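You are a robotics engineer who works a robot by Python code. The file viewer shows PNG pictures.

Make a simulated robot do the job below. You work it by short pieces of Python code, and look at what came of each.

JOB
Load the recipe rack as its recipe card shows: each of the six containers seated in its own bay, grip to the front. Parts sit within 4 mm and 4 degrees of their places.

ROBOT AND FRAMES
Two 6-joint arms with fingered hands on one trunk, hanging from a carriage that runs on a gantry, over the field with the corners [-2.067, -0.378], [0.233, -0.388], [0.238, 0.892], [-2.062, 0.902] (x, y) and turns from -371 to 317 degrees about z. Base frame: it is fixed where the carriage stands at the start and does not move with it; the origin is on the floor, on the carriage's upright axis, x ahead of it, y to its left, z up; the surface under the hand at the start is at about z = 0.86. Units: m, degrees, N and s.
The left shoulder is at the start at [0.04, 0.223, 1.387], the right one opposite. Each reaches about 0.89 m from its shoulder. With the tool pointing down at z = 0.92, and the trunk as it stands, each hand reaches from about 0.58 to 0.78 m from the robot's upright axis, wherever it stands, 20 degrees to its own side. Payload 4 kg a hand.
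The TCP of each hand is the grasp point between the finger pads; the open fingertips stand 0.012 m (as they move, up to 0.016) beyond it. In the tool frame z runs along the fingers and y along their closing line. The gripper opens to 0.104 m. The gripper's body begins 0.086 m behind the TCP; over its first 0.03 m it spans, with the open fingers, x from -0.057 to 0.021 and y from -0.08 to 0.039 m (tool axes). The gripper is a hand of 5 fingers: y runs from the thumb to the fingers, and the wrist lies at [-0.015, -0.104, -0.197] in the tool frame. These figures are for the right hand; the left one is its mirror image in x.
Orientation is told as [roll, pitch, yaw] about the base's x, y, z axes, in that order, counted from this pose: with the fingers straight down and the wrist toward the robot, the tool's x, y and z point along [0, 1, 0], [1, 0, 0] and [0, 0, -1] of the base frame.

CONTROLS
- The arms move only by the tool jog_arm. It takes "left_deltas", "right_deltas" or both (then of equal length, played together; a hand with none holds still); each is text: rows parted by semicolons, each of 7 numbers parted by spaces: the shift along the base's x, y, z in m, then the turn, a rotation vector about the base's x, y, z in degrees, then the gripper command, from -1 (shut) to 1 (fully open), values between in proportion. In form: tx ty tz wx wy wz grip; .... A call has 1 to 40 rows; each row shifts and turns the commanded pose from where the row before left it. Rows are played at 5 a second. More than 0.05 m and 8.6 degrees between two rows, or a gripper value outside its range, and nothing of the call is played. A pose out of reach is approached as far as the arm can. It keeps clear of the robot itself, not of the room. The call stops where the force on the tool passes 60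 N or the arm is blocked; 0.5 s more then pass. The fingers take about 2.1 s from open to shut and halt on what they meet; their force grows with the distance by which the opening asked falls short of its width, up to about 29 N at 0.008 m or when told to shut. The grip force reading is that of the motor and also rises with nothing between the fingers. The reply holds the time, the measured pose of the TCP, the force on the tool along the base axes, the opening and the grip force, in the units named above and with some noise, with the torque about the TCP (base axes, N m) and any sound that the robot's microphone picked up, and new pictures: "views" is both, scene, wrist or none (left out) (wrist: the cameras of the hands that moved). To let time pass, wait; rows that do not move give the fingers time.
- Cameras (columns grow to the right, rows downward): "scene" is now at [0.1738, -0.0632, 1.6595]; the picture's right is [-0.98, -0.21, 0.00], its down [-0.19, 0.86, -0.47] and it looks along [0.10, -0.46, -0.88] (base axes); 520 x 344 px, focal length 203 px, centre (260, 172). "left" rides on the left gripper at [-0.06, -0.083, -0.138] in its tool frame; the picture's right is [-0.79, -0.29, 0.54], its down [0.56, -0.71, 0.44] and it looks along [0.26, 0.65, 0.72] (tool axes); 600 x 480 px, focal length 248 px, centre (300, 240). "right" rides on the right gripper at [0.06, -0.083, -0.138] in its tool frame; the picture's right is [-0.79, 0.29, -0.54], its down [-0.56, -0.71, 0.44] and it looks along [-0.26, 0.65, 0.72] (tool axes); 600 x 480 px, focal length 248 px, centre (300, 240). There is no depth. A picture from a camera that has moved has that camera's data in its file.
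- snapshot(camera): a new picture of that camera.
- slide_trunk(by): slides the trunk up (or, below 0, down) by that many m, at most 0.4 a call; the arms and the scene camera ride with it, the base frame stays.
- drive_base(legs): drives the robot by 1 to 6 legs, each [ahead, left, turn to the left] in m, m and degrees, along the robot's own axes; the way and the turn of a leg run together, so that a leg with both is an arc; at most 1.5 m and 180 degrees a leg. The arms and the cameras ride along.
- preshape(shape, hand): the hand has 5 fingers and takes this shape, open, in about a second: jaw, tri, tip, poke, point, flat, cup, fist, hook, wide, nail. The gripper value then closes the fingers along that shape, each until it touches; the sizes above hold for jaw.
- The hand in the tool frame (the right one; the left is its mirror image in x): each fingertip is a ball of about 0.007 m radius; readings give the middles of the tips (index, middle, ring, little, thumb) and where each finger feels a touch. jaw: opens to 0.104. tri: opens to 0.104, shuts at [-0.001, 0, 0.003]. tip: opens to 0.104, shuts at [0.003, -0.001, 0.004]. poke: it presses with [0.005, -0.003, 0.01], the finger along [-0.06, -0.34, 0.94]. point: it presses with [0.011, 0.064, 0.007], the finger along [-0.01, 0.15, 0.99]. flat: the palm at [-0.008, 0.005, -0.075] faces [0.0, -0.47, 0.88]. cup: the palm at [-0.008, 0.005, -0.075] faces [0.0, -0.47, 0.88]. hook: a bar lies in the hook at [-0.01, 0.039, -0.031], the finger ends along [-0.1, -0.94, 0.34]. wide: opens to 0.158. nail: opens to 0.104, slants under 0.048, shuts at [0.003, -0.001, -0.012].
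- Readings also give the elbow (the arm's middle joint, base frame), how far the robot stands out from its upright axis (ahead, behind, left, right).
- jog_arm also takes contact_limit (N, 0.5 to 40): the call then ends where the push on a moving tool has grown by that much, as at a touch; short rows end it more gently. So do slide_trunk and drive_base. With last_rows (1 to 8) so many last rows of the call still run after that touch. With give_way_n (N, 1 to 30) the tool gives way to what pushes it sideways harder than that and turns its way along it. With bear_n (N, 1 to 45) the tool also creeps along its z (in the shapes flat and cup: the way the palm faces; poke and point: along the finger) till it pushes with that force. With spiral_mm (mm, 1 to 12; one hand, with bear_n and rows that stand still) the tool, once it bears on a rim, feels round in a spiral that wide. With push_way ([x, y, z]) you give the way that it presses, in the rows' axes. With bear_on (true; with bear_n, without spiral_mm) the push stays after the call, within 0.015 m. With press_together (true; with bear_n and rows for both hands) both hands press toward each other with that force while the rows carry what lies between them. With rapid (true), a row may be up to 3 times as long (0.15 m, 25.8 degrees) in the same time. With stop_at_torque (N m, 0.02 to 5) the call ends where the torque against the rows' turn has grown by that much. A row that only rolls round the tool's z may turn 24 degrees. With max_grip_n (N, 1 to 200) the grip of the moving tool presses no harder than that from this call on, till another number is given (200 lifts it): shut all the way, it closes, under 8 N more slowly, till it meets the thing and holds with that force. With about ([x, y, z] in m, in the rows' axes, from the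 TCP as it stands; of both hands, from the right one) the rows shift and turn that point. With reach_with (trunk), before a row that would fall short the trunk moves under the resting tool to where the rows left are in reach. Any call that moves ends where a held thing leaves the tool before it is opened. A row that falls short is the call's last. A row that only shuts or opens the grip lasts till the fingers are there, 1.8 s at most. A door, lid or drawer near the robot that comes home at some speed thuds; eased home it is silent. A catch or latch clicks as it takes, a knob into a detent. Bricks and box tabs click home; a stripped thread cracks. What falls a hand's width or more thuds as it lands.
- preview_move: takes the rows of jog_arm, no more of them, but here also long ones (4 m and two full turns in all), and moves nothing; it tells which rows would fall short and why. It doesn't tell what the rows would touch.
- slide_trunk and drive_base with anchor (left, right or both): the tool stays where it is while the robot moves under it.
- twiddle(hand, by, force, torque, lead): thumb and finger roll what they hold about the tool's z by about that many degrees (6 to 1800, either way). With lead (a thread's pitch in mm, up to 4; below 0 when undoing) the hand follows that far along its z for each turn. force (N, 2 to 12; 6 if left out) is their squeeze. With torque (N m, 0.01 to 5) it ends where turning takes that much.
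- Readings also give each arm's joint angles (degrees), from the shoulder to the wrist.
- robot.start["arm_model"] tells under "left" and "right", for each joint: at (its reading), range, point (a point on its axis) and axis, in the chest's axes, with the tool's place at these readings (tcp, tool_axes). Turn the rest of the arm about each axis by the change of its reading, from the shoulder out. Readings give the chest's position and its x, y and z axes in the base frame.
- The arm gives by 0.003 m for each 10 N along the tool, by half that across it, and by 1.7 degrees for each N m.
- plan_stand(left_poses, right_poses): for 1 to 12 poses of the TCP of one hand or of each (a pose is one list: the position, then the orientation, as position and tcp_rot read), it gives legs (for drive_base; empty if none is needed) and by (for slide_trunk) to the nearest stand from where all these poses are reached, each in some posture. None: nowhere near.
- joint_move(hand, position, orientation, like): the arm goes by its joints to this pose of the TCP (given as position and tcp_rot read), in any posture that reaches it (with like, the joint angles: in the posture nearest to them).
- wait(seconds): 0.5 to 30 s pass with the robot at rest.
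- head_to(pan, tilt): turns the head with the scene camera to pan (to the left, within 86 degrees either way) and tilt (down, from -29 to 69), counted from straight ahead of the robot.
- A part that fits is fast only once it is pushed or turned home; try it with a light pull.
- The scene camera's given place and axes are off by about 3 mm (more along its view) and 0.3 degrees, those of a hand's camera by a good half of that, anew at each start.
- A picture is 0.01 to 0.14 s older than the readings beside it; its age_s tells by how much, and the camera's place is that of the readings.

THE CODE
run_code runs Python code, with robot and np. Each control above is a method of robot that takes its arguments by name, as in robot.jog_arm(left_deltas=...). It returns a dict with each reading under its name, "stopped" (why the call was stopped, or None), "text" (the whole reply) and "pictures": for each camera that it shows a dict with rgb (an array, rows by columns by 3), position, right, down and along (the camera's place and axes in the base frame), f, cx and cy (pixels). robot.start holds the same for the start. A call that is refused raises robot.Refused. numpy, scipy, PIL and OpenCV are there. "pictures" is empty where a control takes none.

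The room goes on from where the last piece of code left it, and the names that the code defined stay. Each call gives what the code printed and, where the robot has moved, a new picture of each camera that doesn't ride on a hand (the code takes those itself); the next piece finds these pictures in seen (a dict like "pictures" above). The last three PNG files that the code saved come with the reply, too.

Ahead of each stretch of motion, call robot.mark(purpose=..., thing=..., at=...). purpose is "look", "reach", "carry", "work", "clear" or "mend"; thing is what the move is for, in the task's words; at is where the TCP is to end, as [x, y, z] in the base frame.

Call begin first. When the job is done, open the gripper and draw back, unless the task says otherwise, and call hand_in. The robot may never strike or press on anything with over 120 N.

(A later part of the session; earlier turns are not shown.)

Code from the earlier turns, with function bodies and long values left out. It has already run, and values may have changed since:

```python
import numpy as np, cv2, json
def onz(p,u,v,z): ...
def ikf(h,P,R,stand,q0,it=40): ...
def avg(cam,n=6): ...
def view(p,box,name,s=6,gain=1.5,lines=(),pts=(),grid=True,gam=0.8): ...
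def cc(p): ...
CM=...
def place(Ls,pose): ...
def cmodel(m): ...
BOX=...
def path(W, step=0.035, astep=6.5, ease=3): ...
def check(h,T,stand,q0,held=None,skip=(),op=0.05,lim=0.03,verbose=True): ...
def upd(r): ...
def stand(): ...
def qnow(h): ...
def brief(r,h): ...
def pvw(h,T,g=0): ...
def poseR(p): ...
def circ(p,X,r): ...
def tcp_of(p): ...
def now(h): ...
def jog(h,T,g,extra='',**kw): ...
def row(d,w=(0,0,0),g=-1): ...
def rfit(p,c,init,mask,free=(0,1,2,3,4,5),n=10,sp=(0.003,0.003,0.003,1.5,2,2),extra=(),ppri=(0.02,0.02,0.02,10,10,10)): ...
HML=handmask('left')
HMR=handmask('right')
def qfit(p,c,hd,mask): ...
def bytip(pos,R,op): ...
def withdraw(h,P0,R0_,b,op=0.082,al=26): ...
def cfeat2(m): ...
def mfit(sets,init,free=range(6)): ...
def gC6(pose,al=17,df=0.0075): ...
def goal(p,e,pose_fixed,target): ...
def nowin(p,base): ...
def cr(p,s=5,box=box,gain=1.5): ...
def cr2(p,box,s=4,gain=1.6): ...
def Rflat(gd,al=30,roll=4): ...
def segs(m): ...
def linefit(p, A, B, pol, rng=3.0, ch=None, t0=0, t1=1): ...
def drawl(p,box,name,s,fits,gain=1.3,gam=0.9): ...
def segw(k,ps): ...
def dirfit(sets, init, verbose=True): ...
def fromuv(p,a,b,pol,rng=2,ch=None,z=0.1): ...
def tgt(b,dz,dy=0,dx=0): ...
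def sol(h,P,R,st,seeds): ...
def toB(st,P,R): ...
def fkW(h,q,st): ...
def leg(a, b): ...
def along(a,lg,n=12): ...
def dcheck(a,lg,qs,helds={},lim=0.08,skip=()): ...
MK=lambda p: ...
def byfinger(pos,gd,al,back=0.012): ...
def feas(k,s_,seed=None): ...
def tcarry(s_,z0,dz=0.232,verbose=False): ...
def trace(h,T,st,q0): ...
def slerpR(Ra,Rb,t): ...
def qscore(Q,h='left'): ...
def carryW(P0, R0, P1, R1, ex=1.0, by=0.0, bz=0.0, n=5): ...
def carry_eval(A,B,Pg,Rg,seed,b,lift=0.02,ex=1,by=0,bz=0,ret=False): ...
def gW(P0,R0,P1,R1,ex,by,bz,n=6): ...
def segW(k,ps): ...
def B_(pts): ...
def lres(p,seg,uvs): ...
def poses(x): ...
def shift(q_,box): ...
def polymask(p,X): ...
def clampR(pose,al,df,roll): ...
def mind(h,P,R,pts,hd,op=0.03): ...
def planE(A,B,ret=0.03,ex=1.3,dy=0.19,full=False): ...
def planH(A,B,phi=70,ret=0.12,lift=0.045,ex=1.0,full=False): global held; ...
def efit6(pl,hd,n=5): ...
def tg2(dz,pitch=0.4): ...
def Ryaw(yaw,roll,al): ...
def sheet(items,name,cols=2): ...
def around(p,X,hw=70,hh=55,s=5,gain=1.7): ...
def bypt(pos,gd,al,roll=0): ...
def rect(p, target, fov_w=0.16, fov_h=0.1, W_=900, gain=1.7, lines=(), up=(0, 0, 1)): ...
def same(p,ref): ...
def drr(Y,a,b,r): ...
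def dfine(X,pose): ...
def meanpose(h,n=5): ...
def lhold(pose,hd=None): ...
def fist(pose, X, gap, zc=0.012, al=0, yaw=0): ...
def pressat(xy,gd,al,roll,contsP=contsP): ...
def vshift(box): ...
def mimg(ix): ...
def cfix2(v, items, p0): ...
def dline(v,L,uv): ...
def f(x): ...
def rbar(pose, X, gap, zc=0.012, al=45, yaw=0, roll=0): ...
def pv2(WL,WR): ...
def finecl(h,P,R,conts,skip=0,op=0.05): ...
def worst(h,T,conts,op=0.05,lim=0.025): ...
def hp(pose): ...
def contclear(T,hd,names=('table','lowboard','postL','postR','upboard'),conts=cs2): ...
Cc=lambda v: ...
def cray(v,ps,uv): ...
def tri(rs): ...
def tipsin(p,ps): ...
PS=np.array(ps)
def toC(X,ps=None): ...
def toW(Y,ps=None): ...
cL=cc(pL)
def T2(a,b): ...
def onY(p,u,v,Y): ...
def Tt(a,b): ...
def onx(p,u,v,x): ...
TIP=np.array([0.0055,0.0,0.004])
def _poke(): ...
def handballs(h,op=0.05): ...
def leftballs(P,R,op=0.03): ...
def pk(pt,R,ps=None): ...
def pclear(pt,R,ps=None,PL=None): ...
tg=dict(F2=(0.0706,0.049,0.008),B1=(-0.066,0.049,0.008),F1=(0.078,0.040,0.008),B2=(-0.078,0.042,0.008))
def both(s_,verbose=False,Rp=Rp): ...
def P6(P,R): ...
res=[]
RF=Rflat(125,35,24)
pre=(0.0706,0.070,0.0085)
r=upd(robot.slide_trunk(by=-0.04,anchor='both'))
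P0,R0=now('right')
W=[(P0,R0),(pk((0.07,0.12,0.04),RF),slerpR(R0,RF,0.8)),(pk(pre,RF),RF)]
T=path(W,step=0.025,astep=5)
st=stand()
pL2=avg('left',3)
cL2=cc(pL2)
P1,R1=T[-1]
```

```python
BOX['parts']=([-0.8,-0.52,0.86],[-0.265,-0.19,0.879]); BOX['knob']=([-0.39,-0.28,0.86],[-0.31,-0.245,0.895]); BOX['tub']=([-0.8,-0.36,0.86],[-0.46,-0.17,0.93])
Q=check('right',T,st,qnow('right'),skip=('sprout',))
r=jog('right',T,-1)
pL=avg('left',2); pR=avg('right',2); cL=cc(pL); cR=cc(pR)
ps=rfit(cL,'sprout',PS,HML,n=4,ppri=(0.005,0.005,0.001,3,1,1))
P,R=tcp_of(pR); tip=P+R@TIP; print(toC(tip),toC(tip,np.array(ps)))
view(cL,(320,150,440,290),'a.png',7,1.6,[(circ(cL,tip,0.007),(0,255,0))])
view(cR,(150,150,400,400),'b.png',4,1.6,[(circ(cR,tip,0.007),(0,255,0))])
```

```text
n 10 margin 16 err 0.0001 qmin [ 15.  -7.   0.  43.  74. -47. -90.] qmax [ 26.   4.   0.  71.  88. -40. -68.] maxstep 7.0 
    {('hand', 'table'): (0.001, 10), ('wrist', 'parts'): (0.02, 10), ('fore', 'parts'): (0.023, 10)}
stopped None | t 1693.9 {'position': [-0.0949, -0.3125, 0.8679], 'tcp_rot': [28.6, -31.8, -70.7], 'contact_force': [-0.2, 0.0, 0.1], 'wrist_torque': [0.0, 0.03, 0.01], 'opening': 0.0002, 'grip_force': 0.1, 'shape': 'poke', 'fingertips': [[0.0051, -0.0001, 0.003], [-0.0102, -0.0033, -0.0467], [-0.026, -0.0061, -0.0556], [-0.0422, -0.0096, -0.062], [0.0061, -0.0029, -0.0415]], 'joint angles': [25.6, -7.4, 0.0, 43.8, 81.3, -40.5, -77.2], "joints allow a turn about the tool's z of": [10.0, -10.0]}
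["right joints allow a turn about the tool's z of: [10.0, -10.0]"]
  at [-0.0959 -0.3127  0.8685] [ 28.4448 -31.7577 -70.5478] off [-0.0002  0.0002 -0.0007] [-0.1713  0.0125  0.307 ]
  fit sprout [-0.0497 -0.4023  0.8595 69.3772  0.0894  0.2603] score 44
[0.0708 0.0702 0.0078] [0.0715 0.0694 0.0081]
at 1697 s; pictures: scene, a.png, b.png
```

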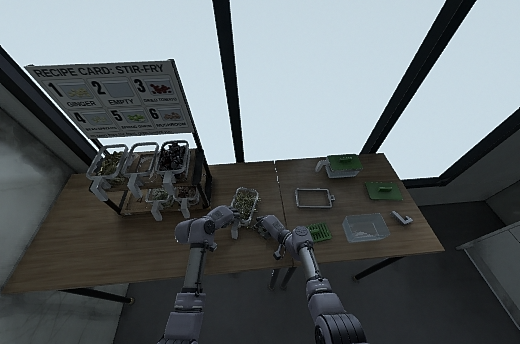

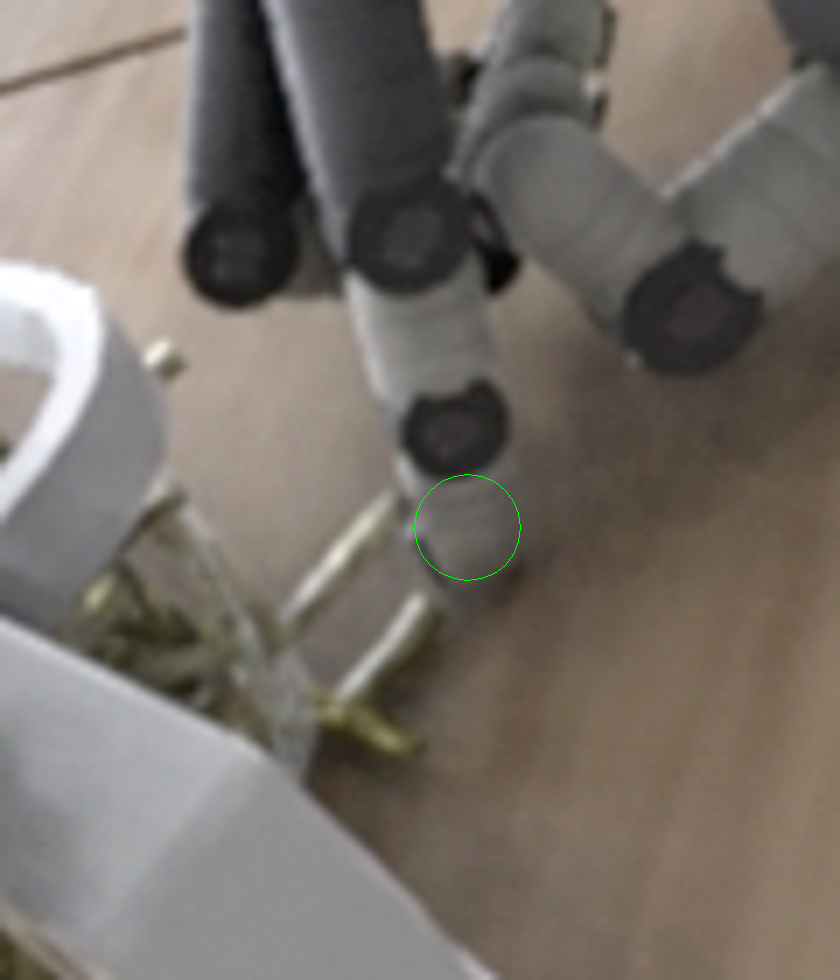

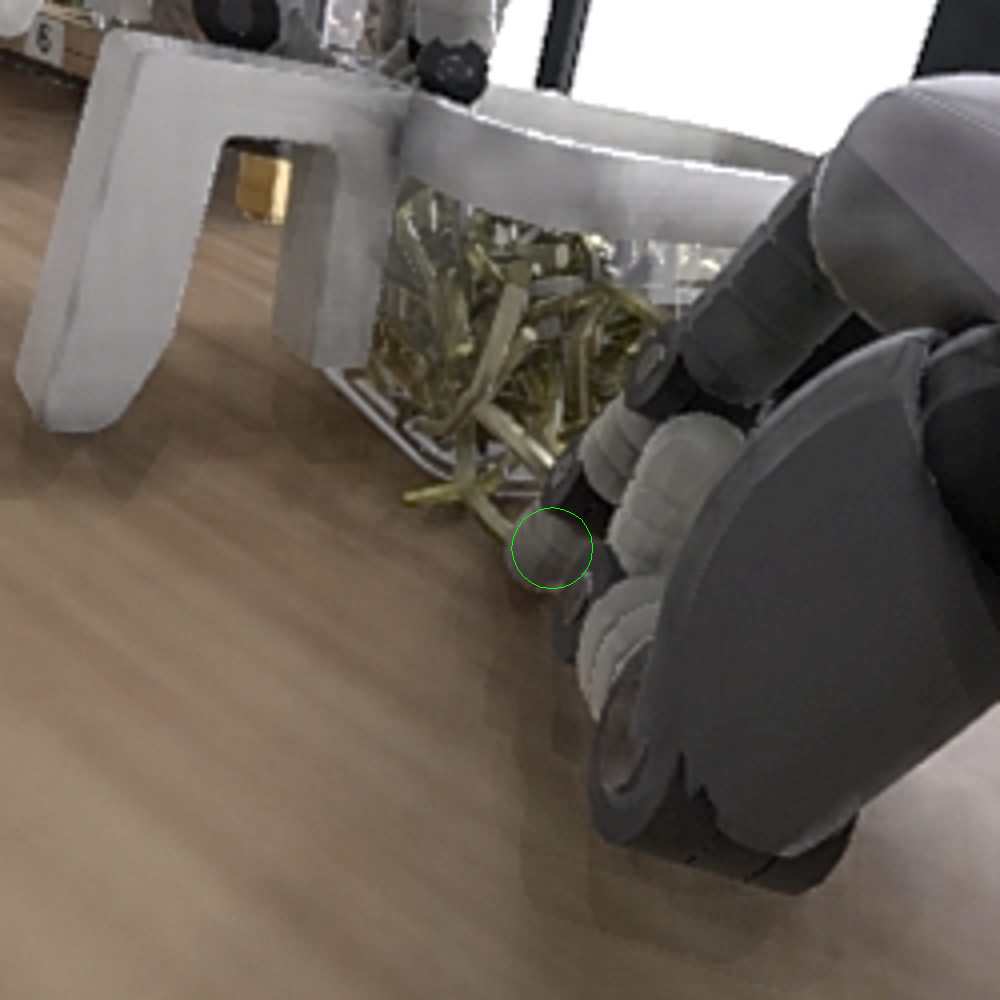

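```python
PS=np.array([-0.0494,-0.4022,0.860,69.3,0,0])
u=poseR(PS)@np.array([0,-1,0.])
r=upd(robot.jog_arm(right_deltas='; '.join([row(u*0.0015)]*9+[row((0,0,0))]*3),contact_limit=5)); brief(r,'right'); print(r.get('left_contact_force'))
pL=avg('left',2); pR=avg('right',2); cL=cc(pL); cR=cc(pR)
P,R=tcp_of(pR); tip=P+R@TIP; print(toC(tip))
L_=place(cmodel(CM),PS)
view(cL,(320,150,440,290),'a.png',7,1.6,L_+[(circ(cL,tip,0.007),(0,255,0))])
view(cR,(200,200,340,340),'b.png',7,1.8,[(circ(cR,tip,0.007),(0,255,0))])
```

```text
stopped None | t 1704.4 {'position': [-0.0836, -0.3175, 0.8689], 'tcp_rot': [28.6, -31.8, -70.8], 'contact_force': [-0.8, 1.7, 0.1], 'mean force': [0.26, 1.71, 0.73], 'wrist_torque': [-0.02, 0.02, 0.0], 'opening': 0.0002, 'grip_force': 0.2, 'shape': 'poke', 'fingertips': [[0.0055, -0.001, 0.0032], [-0.0102, -0.0033, -0.0467], [-0.026, -0.0061, -0.0556], [-0.0422, -0.0096, -0.062], [0.0061, -0.0029, -0.0415]], 'joint angles': [27.2, -8.3, 0.0, 41.2, 82.0, -39.6, -78.7], "joints allow a turn about the tool's z of": [10.0, 0.0]}
["right joints allow a turn about the tool's z of: [10.0, 0.0]"]
[2.1, -0.4, 6.1]
[0.0704 0.0578 0.0082]
at 1707 s; pictures: scene, a.png, b.png
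```

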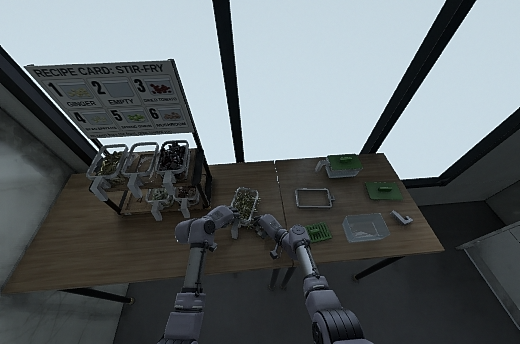

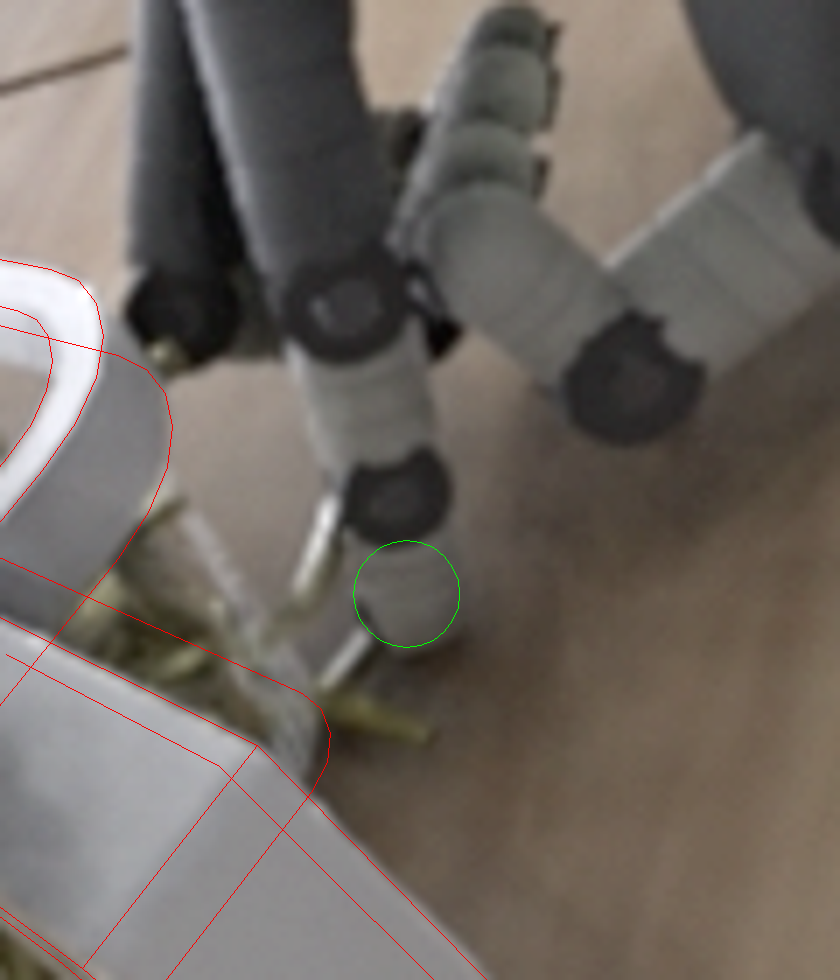

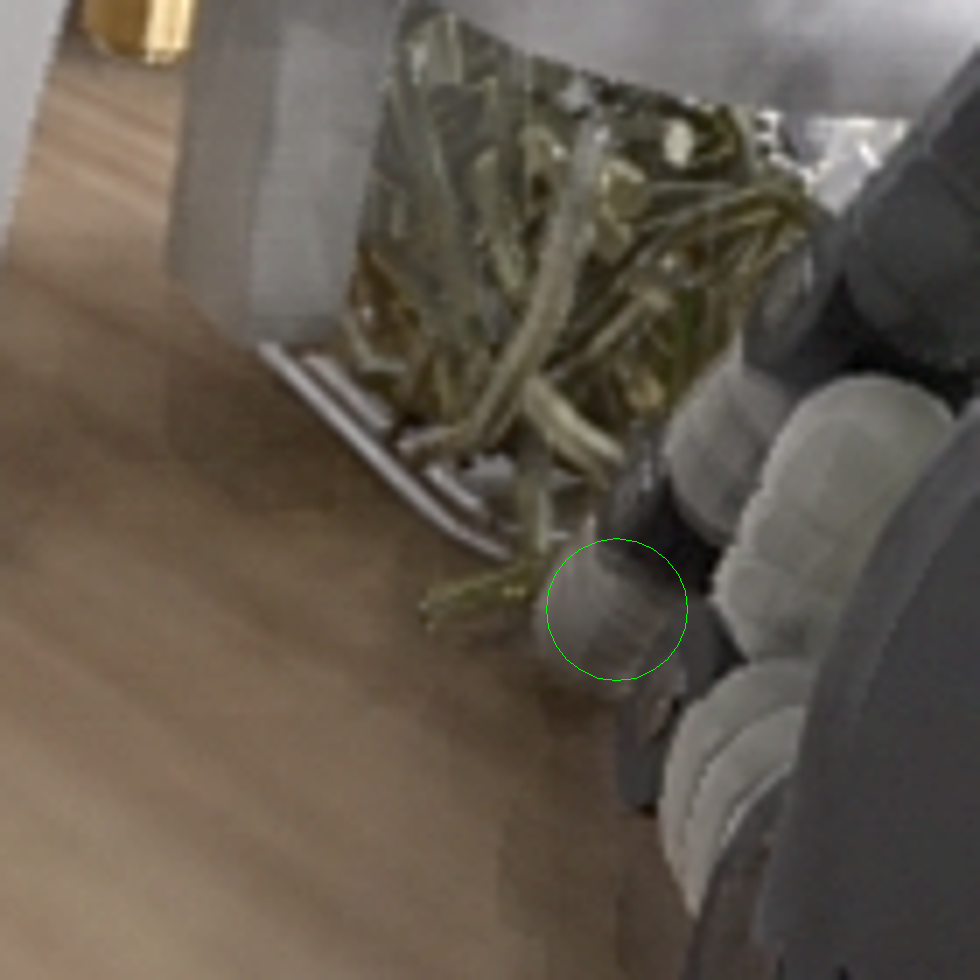

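```python
r=upd(robot.jog_arm(right_deltas='; '.join([row(u*0.0015)]*7+[row((0,0,0))]*4),contact_limit=4)); brief(r,'right'); print(r.get('left_contact_force'))
pL=avg('left',2); pR=avg('right',2); cL=cc(pL); cR=cc(pR)
P,R=tcp_of(pR); tip=P+R@TIP; print(toC(tip))
view(cL,(320,150,440,290),'a.png',7,1.6,L_+[(circ(cL,tip,0.007),(0,255,0))])
view(cR,(200,200,340,340),'b.png',7,1.8,[(circ(cR,tip,0.007),(0,255,0))])
```

```text
stopped stopped in row 5 (right hand): the force on the tool changed by as much as was asked; the commanded pose now lies on the row's line, as far along as the tool got | t 1712.8 {'position': [-0.0818, -0.3175, 0.8685], 'tcp_rot': [28.5, -31.7, -70.6], 'contact_force': [-0.9, 2.6, -0.9], 'wrist_torque': [-0.01, -0.01, -0.01], 'opening': 0.0002, 'grip_force': 0.0, 'shape': 'poke', 'fingertips': [[0.0067, 0.0019, 0.0042], [-0.0102, -0.0033, -0.0467], [-0.026, -0.0061, -0.0556], [-0.0422, -0.0096, -0.062], [0.0061, -0.0029, -0.0415]], 'touch': [[0.01, 0.006, 0.011], None, None, None, None], 'joint angles': [27.7, -8.5, 0.0, 40.0, 82.6, -39.3, -79.6], "joints allow a turn about the tool's z of": [10.0, 0.0]}
["right joints allow a turn about the tool's z of: [10.0, 0.0]", "stopped in row 5 (right hand): the force on the tool changed by as much as was asked; the commanded pose now lies on the row's line, as far along as the tool got"]
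[1.2, -0.6, 1.6]
[0.0729 0.0551 0.0077]
at 1716 s; pictures: scene, a.png, b.png
```

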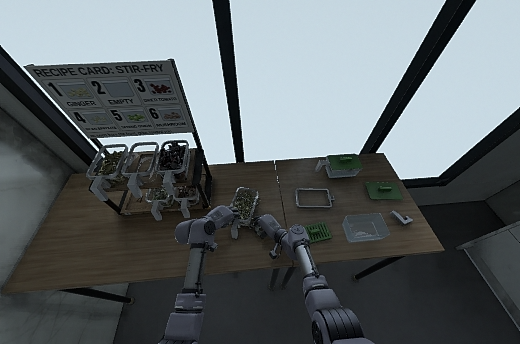

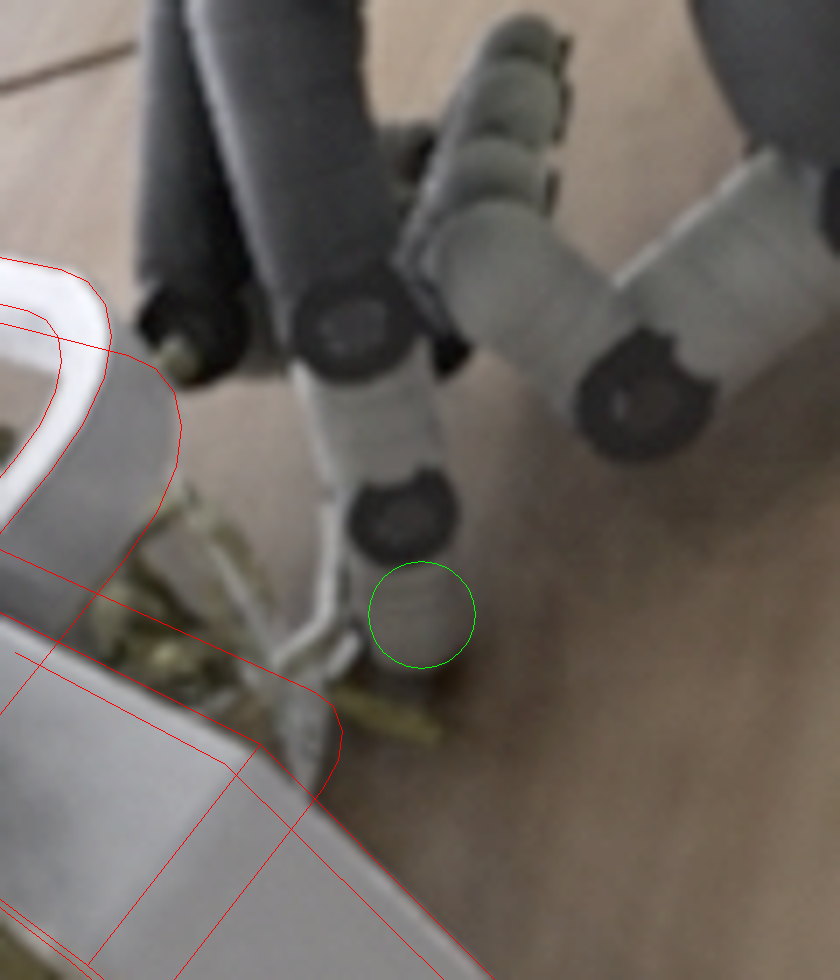

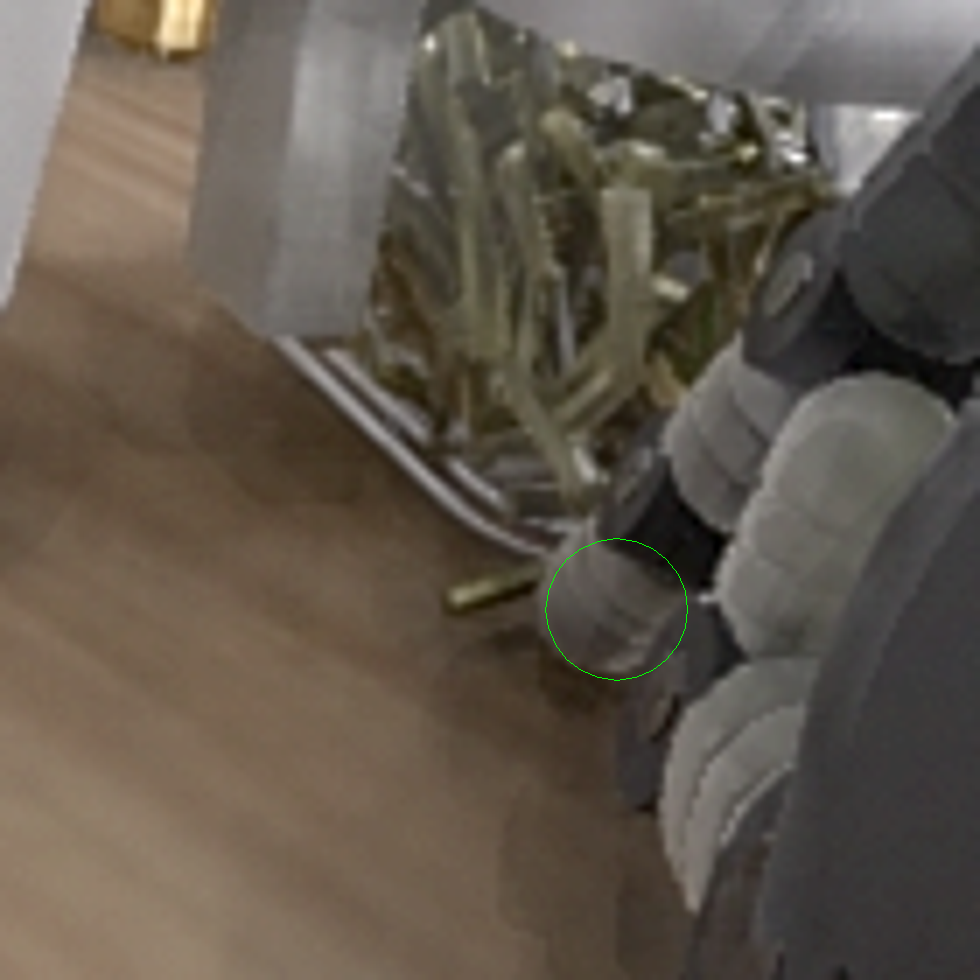

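```python
v_=poseR(PS)@np.array([-0.0004,-0.0013,0.0003])
r=upd(robot.jog_arm(right_deltas='; '.join([row(v_+[0,0,0.0005])]+[row(v_)]*4+[row((0,0,0))]*3),contact_limit=4.5)); brief(r,'right'); print(r.get('left_contact_force'))
pL=avg('left',2); pR=avg('right',2); cL=cc(pL); cR=cc(pR)
P,R=tcp_of(pR); tip=P+R@np.array(r['right_fingertips'][0]); print(toC(tip))
view(cL,(320,150,440,290),'a.png',7,1.6,L_+[(circ(cL,tip,0.007),(0,255,0))])
view(cR,(200,200,340,340),'b.png',7,1.8,[(circ(cR,tip,0.007),(0,255,0))])
```

```text
stopped None | t 1721.6 {'position': [-0.0778, -0.3201, 0.8697], 'tcp_rot': [28.6, -31.4, -70.5], 'contact_force': [-2.7, 5.5, 0.4], 'mean force': [-2.65, 5.48, -0.28], 'wrist_torque': [-0.02, 0.0, 0.06], 'opening': 0.0002, 'grip_force': 0.0, 'shape': 'poke', 'fingertips': [[0.0048, 0.0, 0.0033], [-0.0102, -0.0033, -0.0467], [-0.026, -0.0061, -0.0556], [-0.0422, -0.0096, -0.062], [0.0061, -0.0029, -0.0415]], 'touch': [[0.0055, 0.0025, 0.0097], None, None, None, None], 'joint angles': [28.0, -8.9, 0.0, 39.9, 81.8, -39.0, -79.0], "joints allow a turn about the tool's z of": [10.0, 0.0]}
["right joints allow a turn about the tool's z of: [10.0, 0.0]"]
[1.0, -3.8, 1.0]
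[0.0708 0.0518 0.0086]
at 1724 s; pictures: scene, a.png, b.png
```

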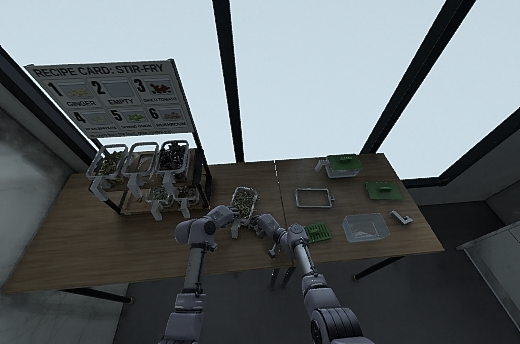

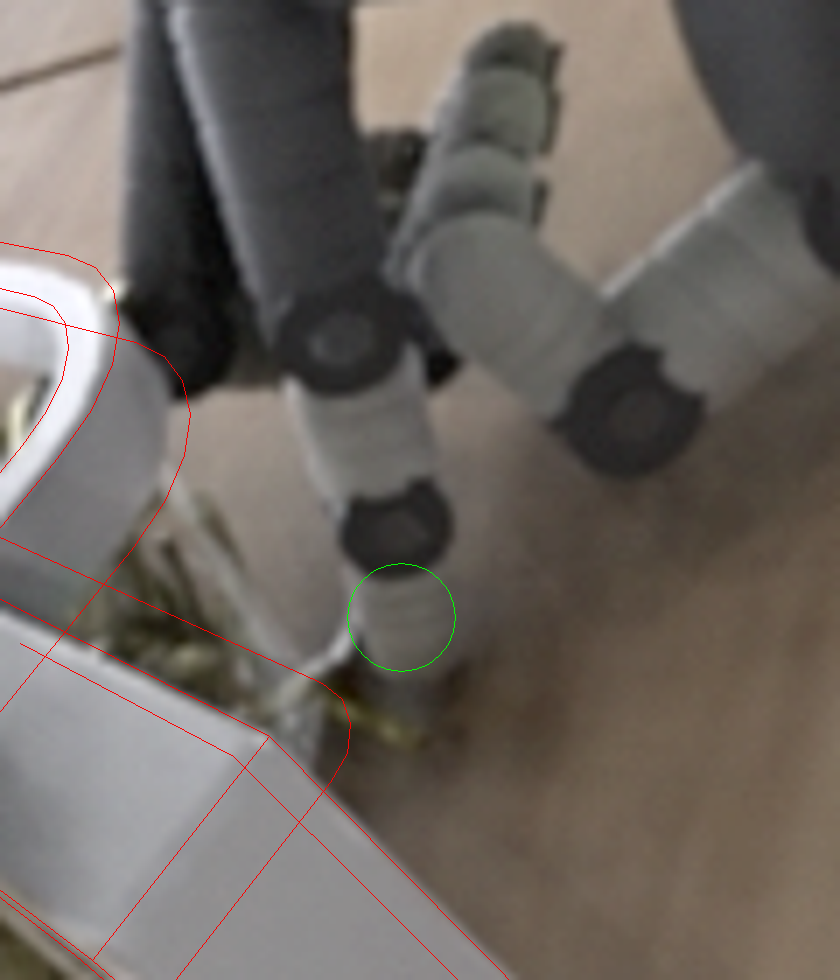

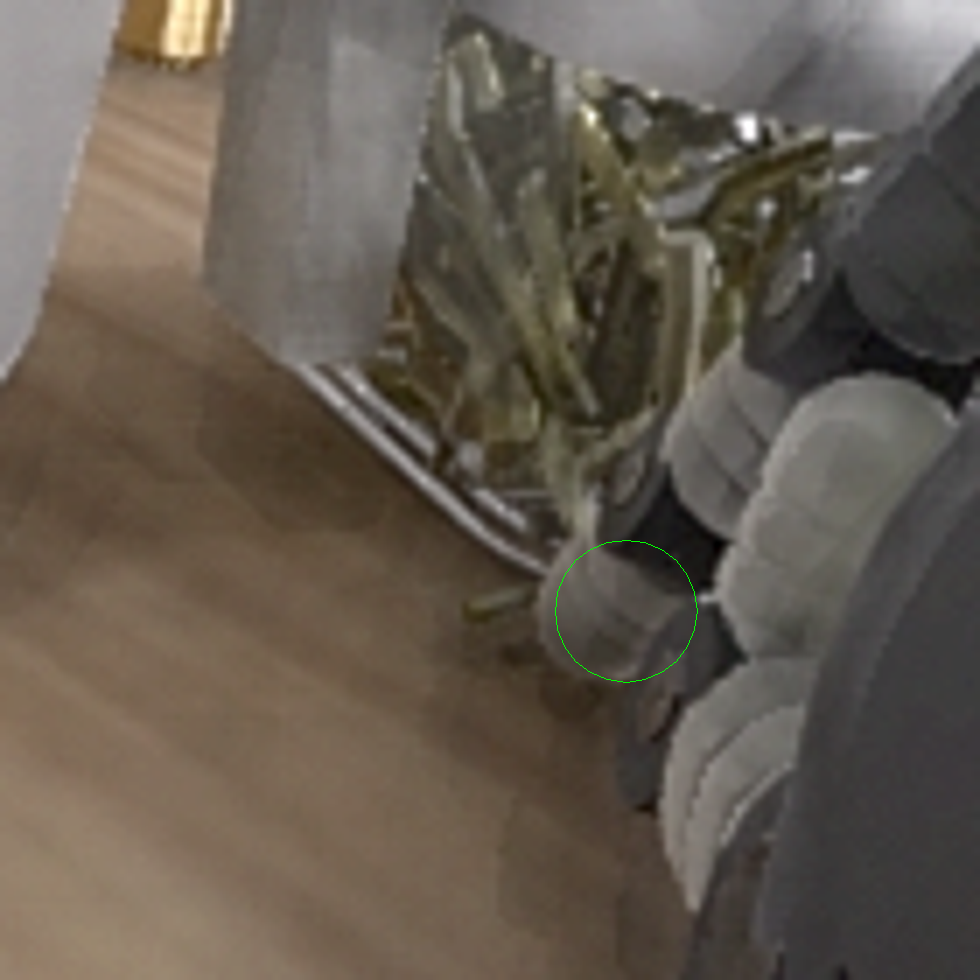

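```python
v_=poseR(PS)@np.array([0.0,0.005,0.0012])
r=upd(robot.jog_arm(right_deltas='; '.join([row(v_*0.6)]+[row(v_)]*4+[row(v_*0.6)]))); brief(r,'right'); print(r.get('left_contact_force'),r.get('left_opening'))
pL=avg('left',3); pR=avg('right',3); cL=cc(pL); cR=cc(pR)
ps=rfit(cL,'sprout',PS,HML,n=6,extra=[(cR,'sprout',HMR)],ppri=(0.005,0.005,0.001,3,1,1))
L_=place(cmodel(CM),ps)
view(cL,(320,150,440,290),'a.png',7,1.6,L_)
view(cR,(200,200,340,340),'b.png',7,1.8)
```

```text
stopped None | t 1730.5 {'position': [-0.1, -0.3137, 0.8772], 'tcp_rot': [28.5, -31.5, -71.2], 'contact_force': [-0.4, -1.0, 0.6], 'wrist_torque': [0.03, -0.03, 0.0], 'opening': 0.0002, 'grip_force': 0.0, 'shape': 'poke', 'fingertips': [[0.0066, -0.0011, 0.0036], [-0.0102, -0.0033, -0.0467], [-0.026, -0.0061, -0.0556], [-0.0422, -0.0096, -0.062], [0.0061, -0.0029, -0.0415]], 'joint angles': [23.4, -7.6, 0.0, 49.3, 77.0, -40.8, -71.9], "joints allow a turn about the tool's z of": [10.0, -10.0]}
["right joints allow a turn about the tool's z of: [10.0, -10.0]"]
[1.2, -0.1, 2.1] 0.0196
  fit sprout [-0.0482 -0.4034  0.8587 70.2919 -0.0312  0.3126] score 74
at 1734 s; pictures: scene, a.png, b.png
```

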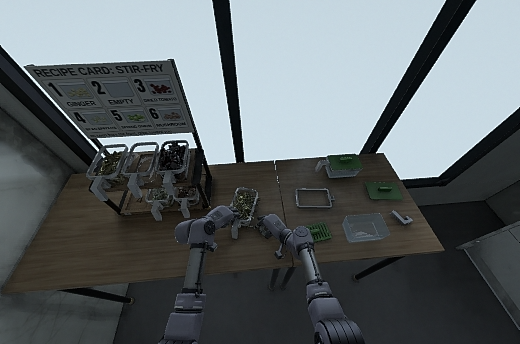

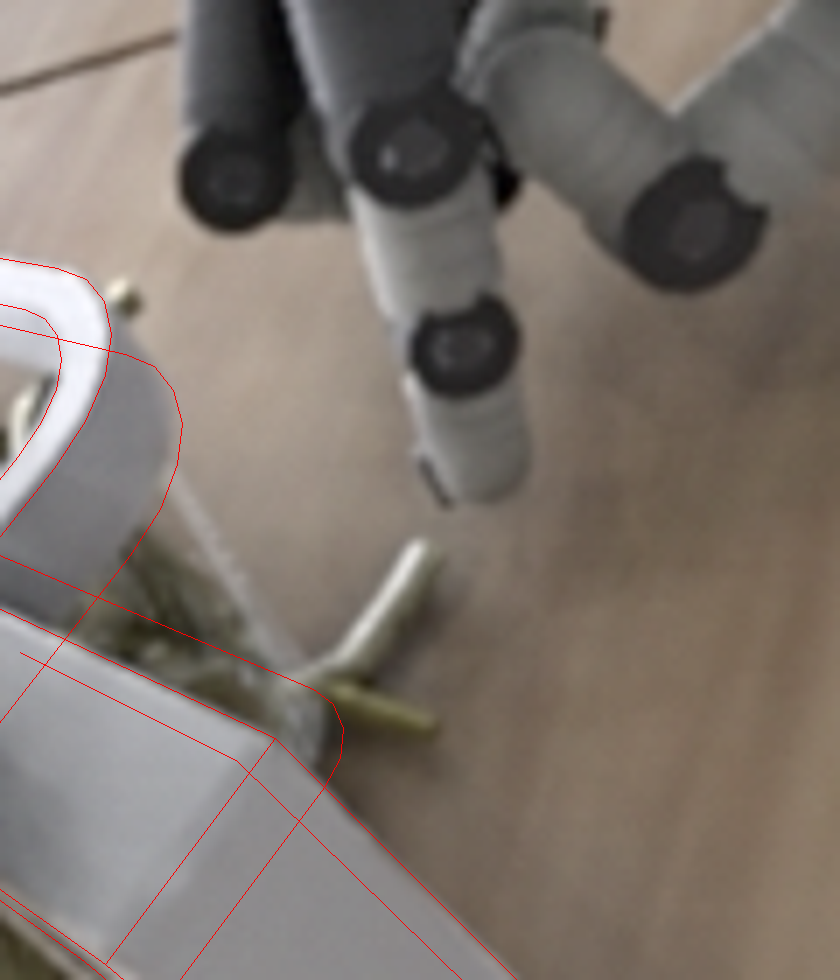

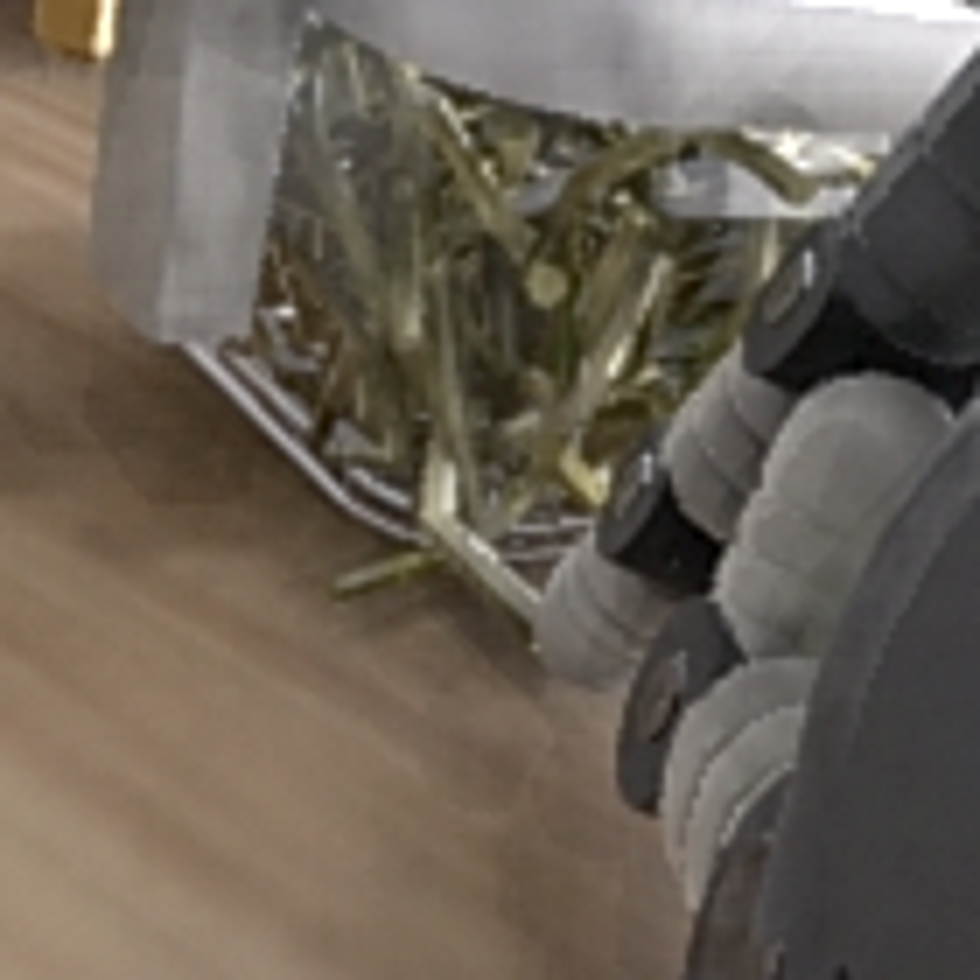

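```python
PS=np.array([ps[0],ps[1],0.860,ps[3],0,0])
def LR(a,b,ba=(320,150),bb=(200,200),s=7): return T2((ba[0]+a[0]/s,ba[1]+a[1]/s),(bb[0]+b[0]/s,bb[1]+b[1]/s))
print('tip',LR((425,555),(545,625)),LR((425,555),(535,615)))
print('kink',LR((345,660),(440,515)))
print('root',LR((290,685),(440,460)))
print('F1',LR((437,727),(335,588)),LR((335,690),(440,555)))
P,R=tcp_of(pR); tip=P+R@np.array(r['right_fingertips'][0]); print(toC(tip))
```

```text
tip (array([0.0683, 0.0627, 0.0066]), np.float64(0.0008)) (array([0.0694, 0.0621, 0.0077]), np.float64(0.0008))
kink (array([0.0706, 0.0436, 0.0096]), np.float64(0.0004))
root (array([0.0675, 0.0367, 0.0123]), np.float64(0.0001))
F1 (array([0.0822, 0.0429, 0.0015]), np.float64(0.0003)) (array([0.0673, 0.0413, 0.0031]), np.float64(0.001))
[0.0727 0.0753 0.0159]
at 1734 s; pictures: none, as the robot has not moved
```

```python
t0=toC(tip); Rc=poseR(PS)
def trow(a,b,step=0.0015):
    a=np.array(a); b=np.array(b); n=max(1,int(np.ceil(np.linalg.norm(b-a)/step))); return [row(Rc@(b-a)/n)]*n
rs=trow(t0,(0.0685,0.073,0.009),0.003)+trow((0.0685,0.073,0.009),(0.0692,0.0505,0.0095))+[row((0,0,0))]*3
r=upd(robot.jog_arm(right_deltas='; '.join(rs),contact_limit=4.5)); brief(r,'right'); print(r.get('left_contact_force'))
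pL=avg('left',2); pR=avg('right',2); cL=cc(pL); cR=cc(pR)
P,R=tcp_of(pR); tip=P+R@np.array(r['right_fingertips'][0]); print(toC(tip))
view(cL,(320,150,440,290),'a.png',7,1.6,L_+[(circ(cL,tip,0.007),(0,255,0))])
view(cR,(200,200,340,340),'b.png',7,1.8,[(circ(cR,tip,0.007),(0,255,0))])
```

```text
stopped None | t 1743.5 {'position': [-0.0793, -0.3229, 0.8703], 'tcp_rot': [28.5, -31.5, -71.2], 'contact_force': [-3.6, 1.3, 0.6], 'mean force': [-2.75, 0.55, 0.36], 'wrist_torque': [0.01, 0.03, 0.02], 'opening': 0.0002, 'grip_force': 0.1, 'shape': 'poke', 'fingertips': [[0.0055, -0.0023, 0.0016], [-0.0102, -0.0033, -0.0467], [-0.026, -0.0061, -0.0556], [-0.0422, -0.0096, -0.062], [0.0061, -0.0029, -0.0415]], 'touch': [[0.0091, 0.0, 0.0102], None, None, None, None], 'joint angles': [28.9, -8.7, 0.0, 38.3, 83.0, -38.6, -80.1], "joints allow a turn about the tool's z of": [10.0, 0.0]}
["right joints allow a turn about the tool's z of: [10.0, 0.0]"]
[2.7, -0.9, 0.4]
[0.0695 0.0551 0.0085]
at 1746 s; pictures: scene, a.png, b.png
```

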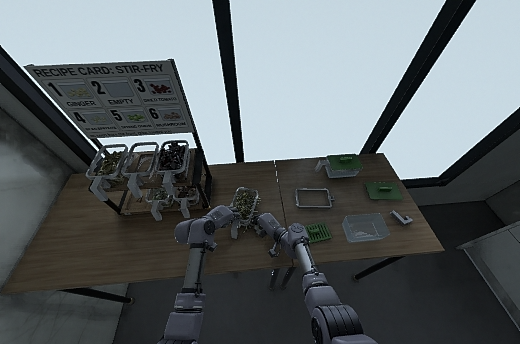

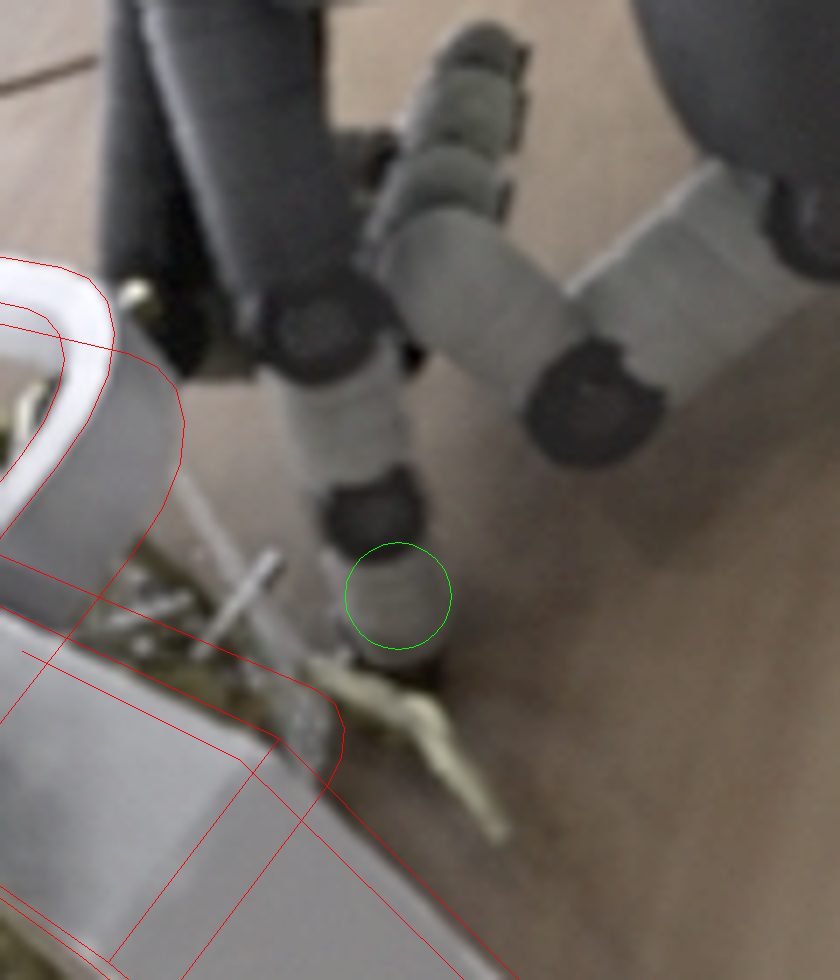

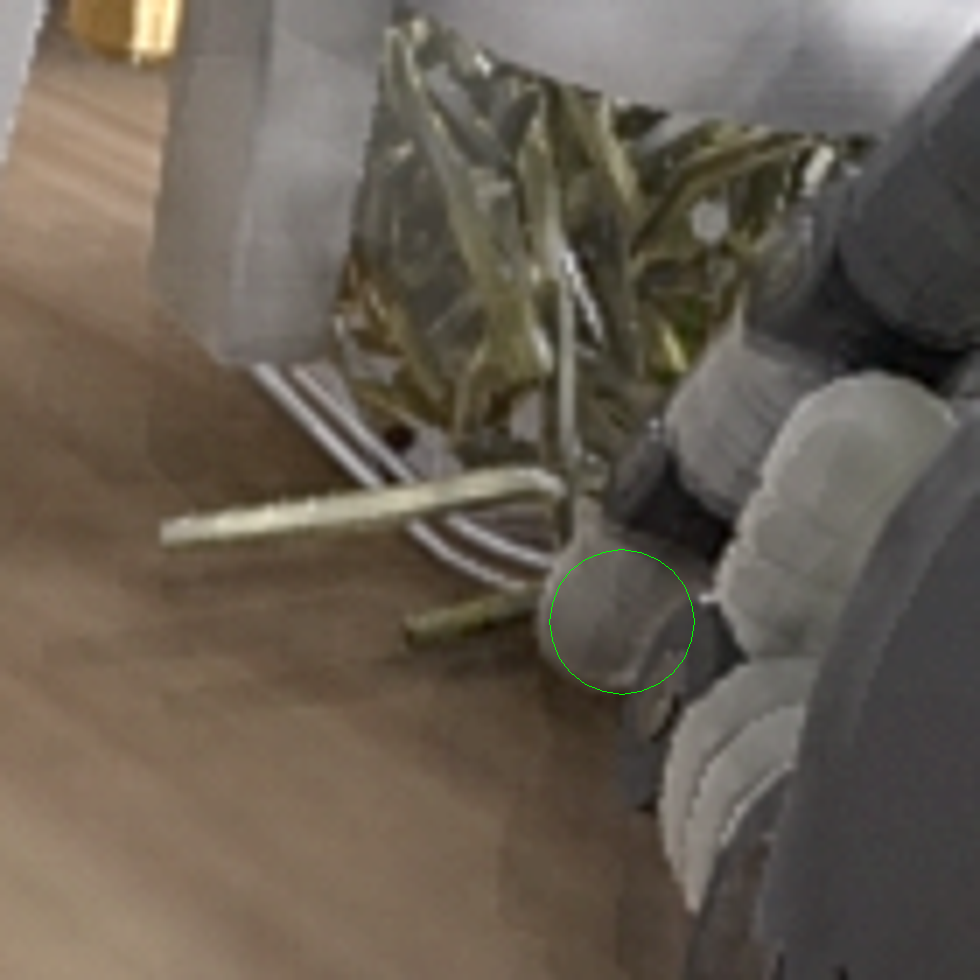

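```python
v_=poseR(PS)@np.array([-0.001,0.005,0.002])
r=upd(robot.jog_arm(right_deltas='; '.join([row(v_*0.6)]+[row(v_)]*4+[row(v_*0.6)]))); brief(r,'right'); print(r.get('left_contact_force'),r.get('left_opening'))
pL=avg('left',3); pR=avg('right',3); cL=cc(pL); cR=cc(pR)
ps=rfit(cL,'sprout',PS,HML,n=6,extra=[(cR,'sprout',HMR)],ppri=(0.005,0.005,0.001,3,1,1))
L_=place(cmodel(CM),ps)
view(cL,(320,150,440,290),'a.png',7,1.6,L_)
view(cR,(200,200,340,340),'b.png',7,1.8)
```

```text
stopped None | t 1752.5 {'position': [-0.1046, -0.3207, 0.8792], 'tcp_rot': [28.5, -31.5, -71.0], 'contact_force': [-0.7, 0.9, 0.3], 'wrist_torque': [-0.01, -0.02, 0.0], 'opening': 0.0002, 'grip_force': 0.1, 'shape': 'poke', 'fingertips': [[0.0053, 0.0003, 0.0034], [-0.0102, -0.0033, -0.0467], [-0.026, -0.0061, -0.0556], [-0.0422, -0.0096, -0.062], [0.0061, -0.0029, -0.0415]], 'joint angles': [25.0, -7.2, 0.0, 47.6, 77.7, -40.9, -72.2], "joints allow a turn about the tool's z of": [10.0, -10.0]}
["right joints allow a turn about the tool's z of: [10.0, -10.0]"]
[0.3, 0.1, 2.3] 0.0194
  fit sprout [-0.0502 -0.4012  0.8583 68.7949  0.0673  0.2553] score 70
at 1756 s; pictures: scene, a.png, b.png
```

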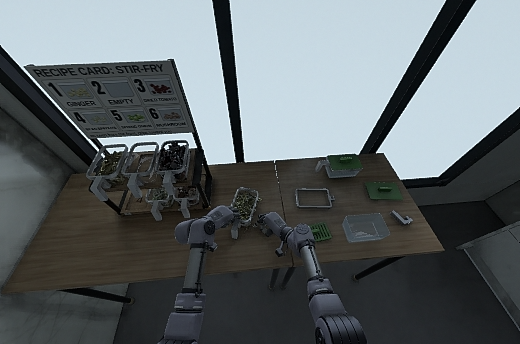

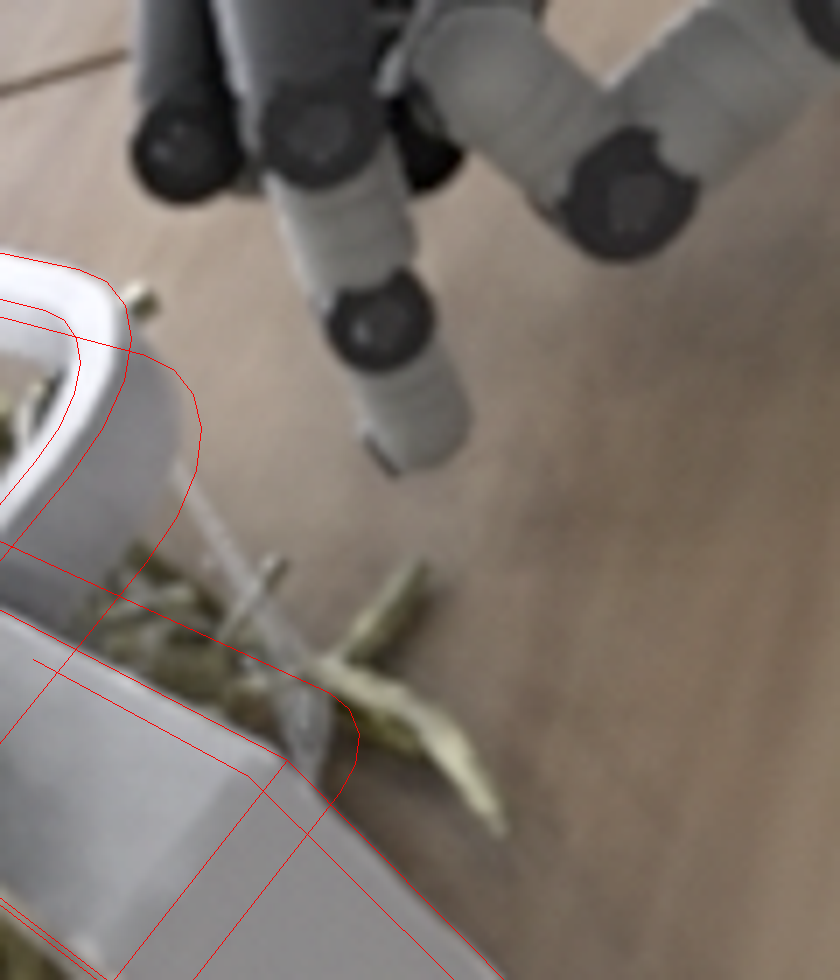

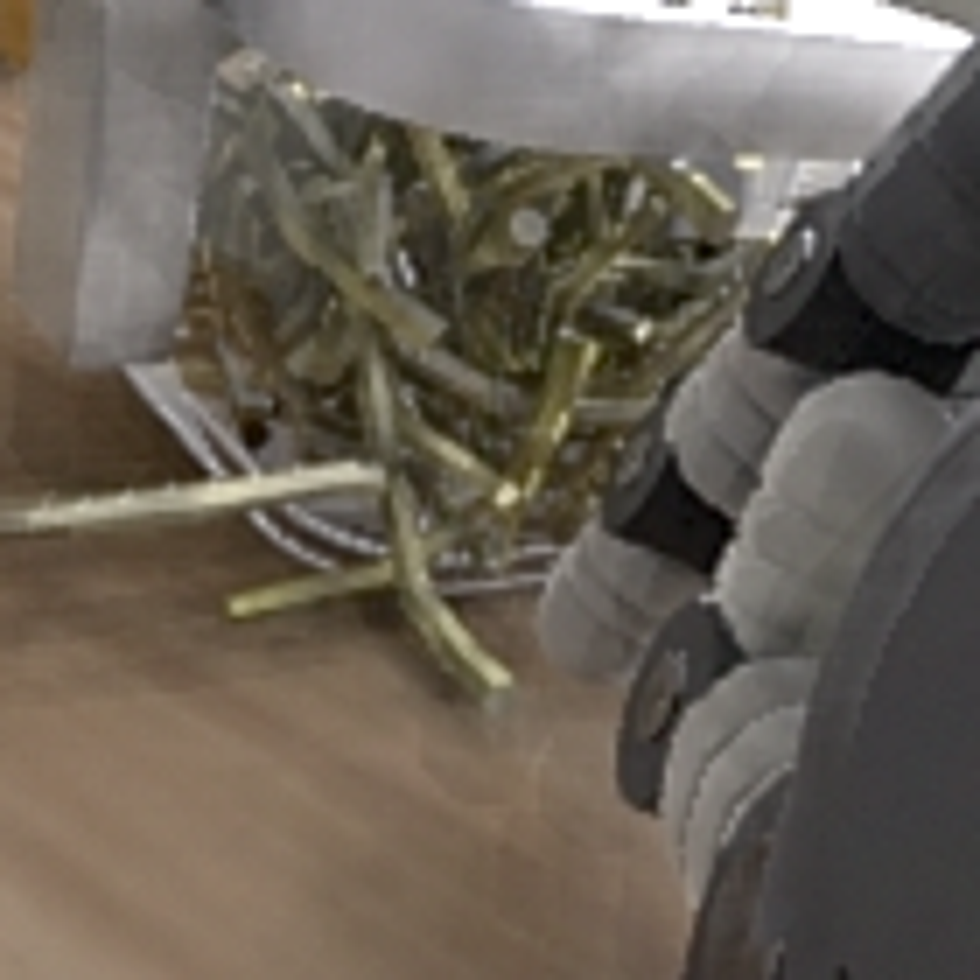

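```python
PS=np.array([-0.0493,-0.4023,0.860,69.5,0,0])
print('F3 tip',LR((420,575),(503,692)),'kink',LR((350,655),(415,600)))
print('N root',LR((322,665),(385,475)),'N mid',LR((425,715),(215,492)))
print('F1',LR((420,752),(232,607)))
print('s',LR((277,565),(507,492)))
pL2=avg('left',2); pR2=avg('right',2)
view(cc(pL2),(240,150,440,360),'a.png',5,1.6)
view(cc(pR2),(160,170,360,340),'b.png',6,1.8)
pS=avg('scene',3); view(pS,(215,175,275,245),'c.png',12,1.6)
```

```text
F3 tip (array([0.0622, 0.0626, 0.0007]), np.float64(0.0003)) kink (array([0.0642, 0.0468, 0.0033]), np.float64(0.0007))
N root (array([0.0689, 0.0405, 0.0147]), np.float64(0.0015)) N mid (array([0.088 , 0.0394, 0.0148]), np.float64(0.0008))
F1 (array([0.082 , 0.0391, 0.0011]), np.float64(0.0011))
s (array([0.057 , 0.0494, 0.0175]), np.float64(0.0006))
at 1762 s; pictures: a.png, b.png, c.png
```

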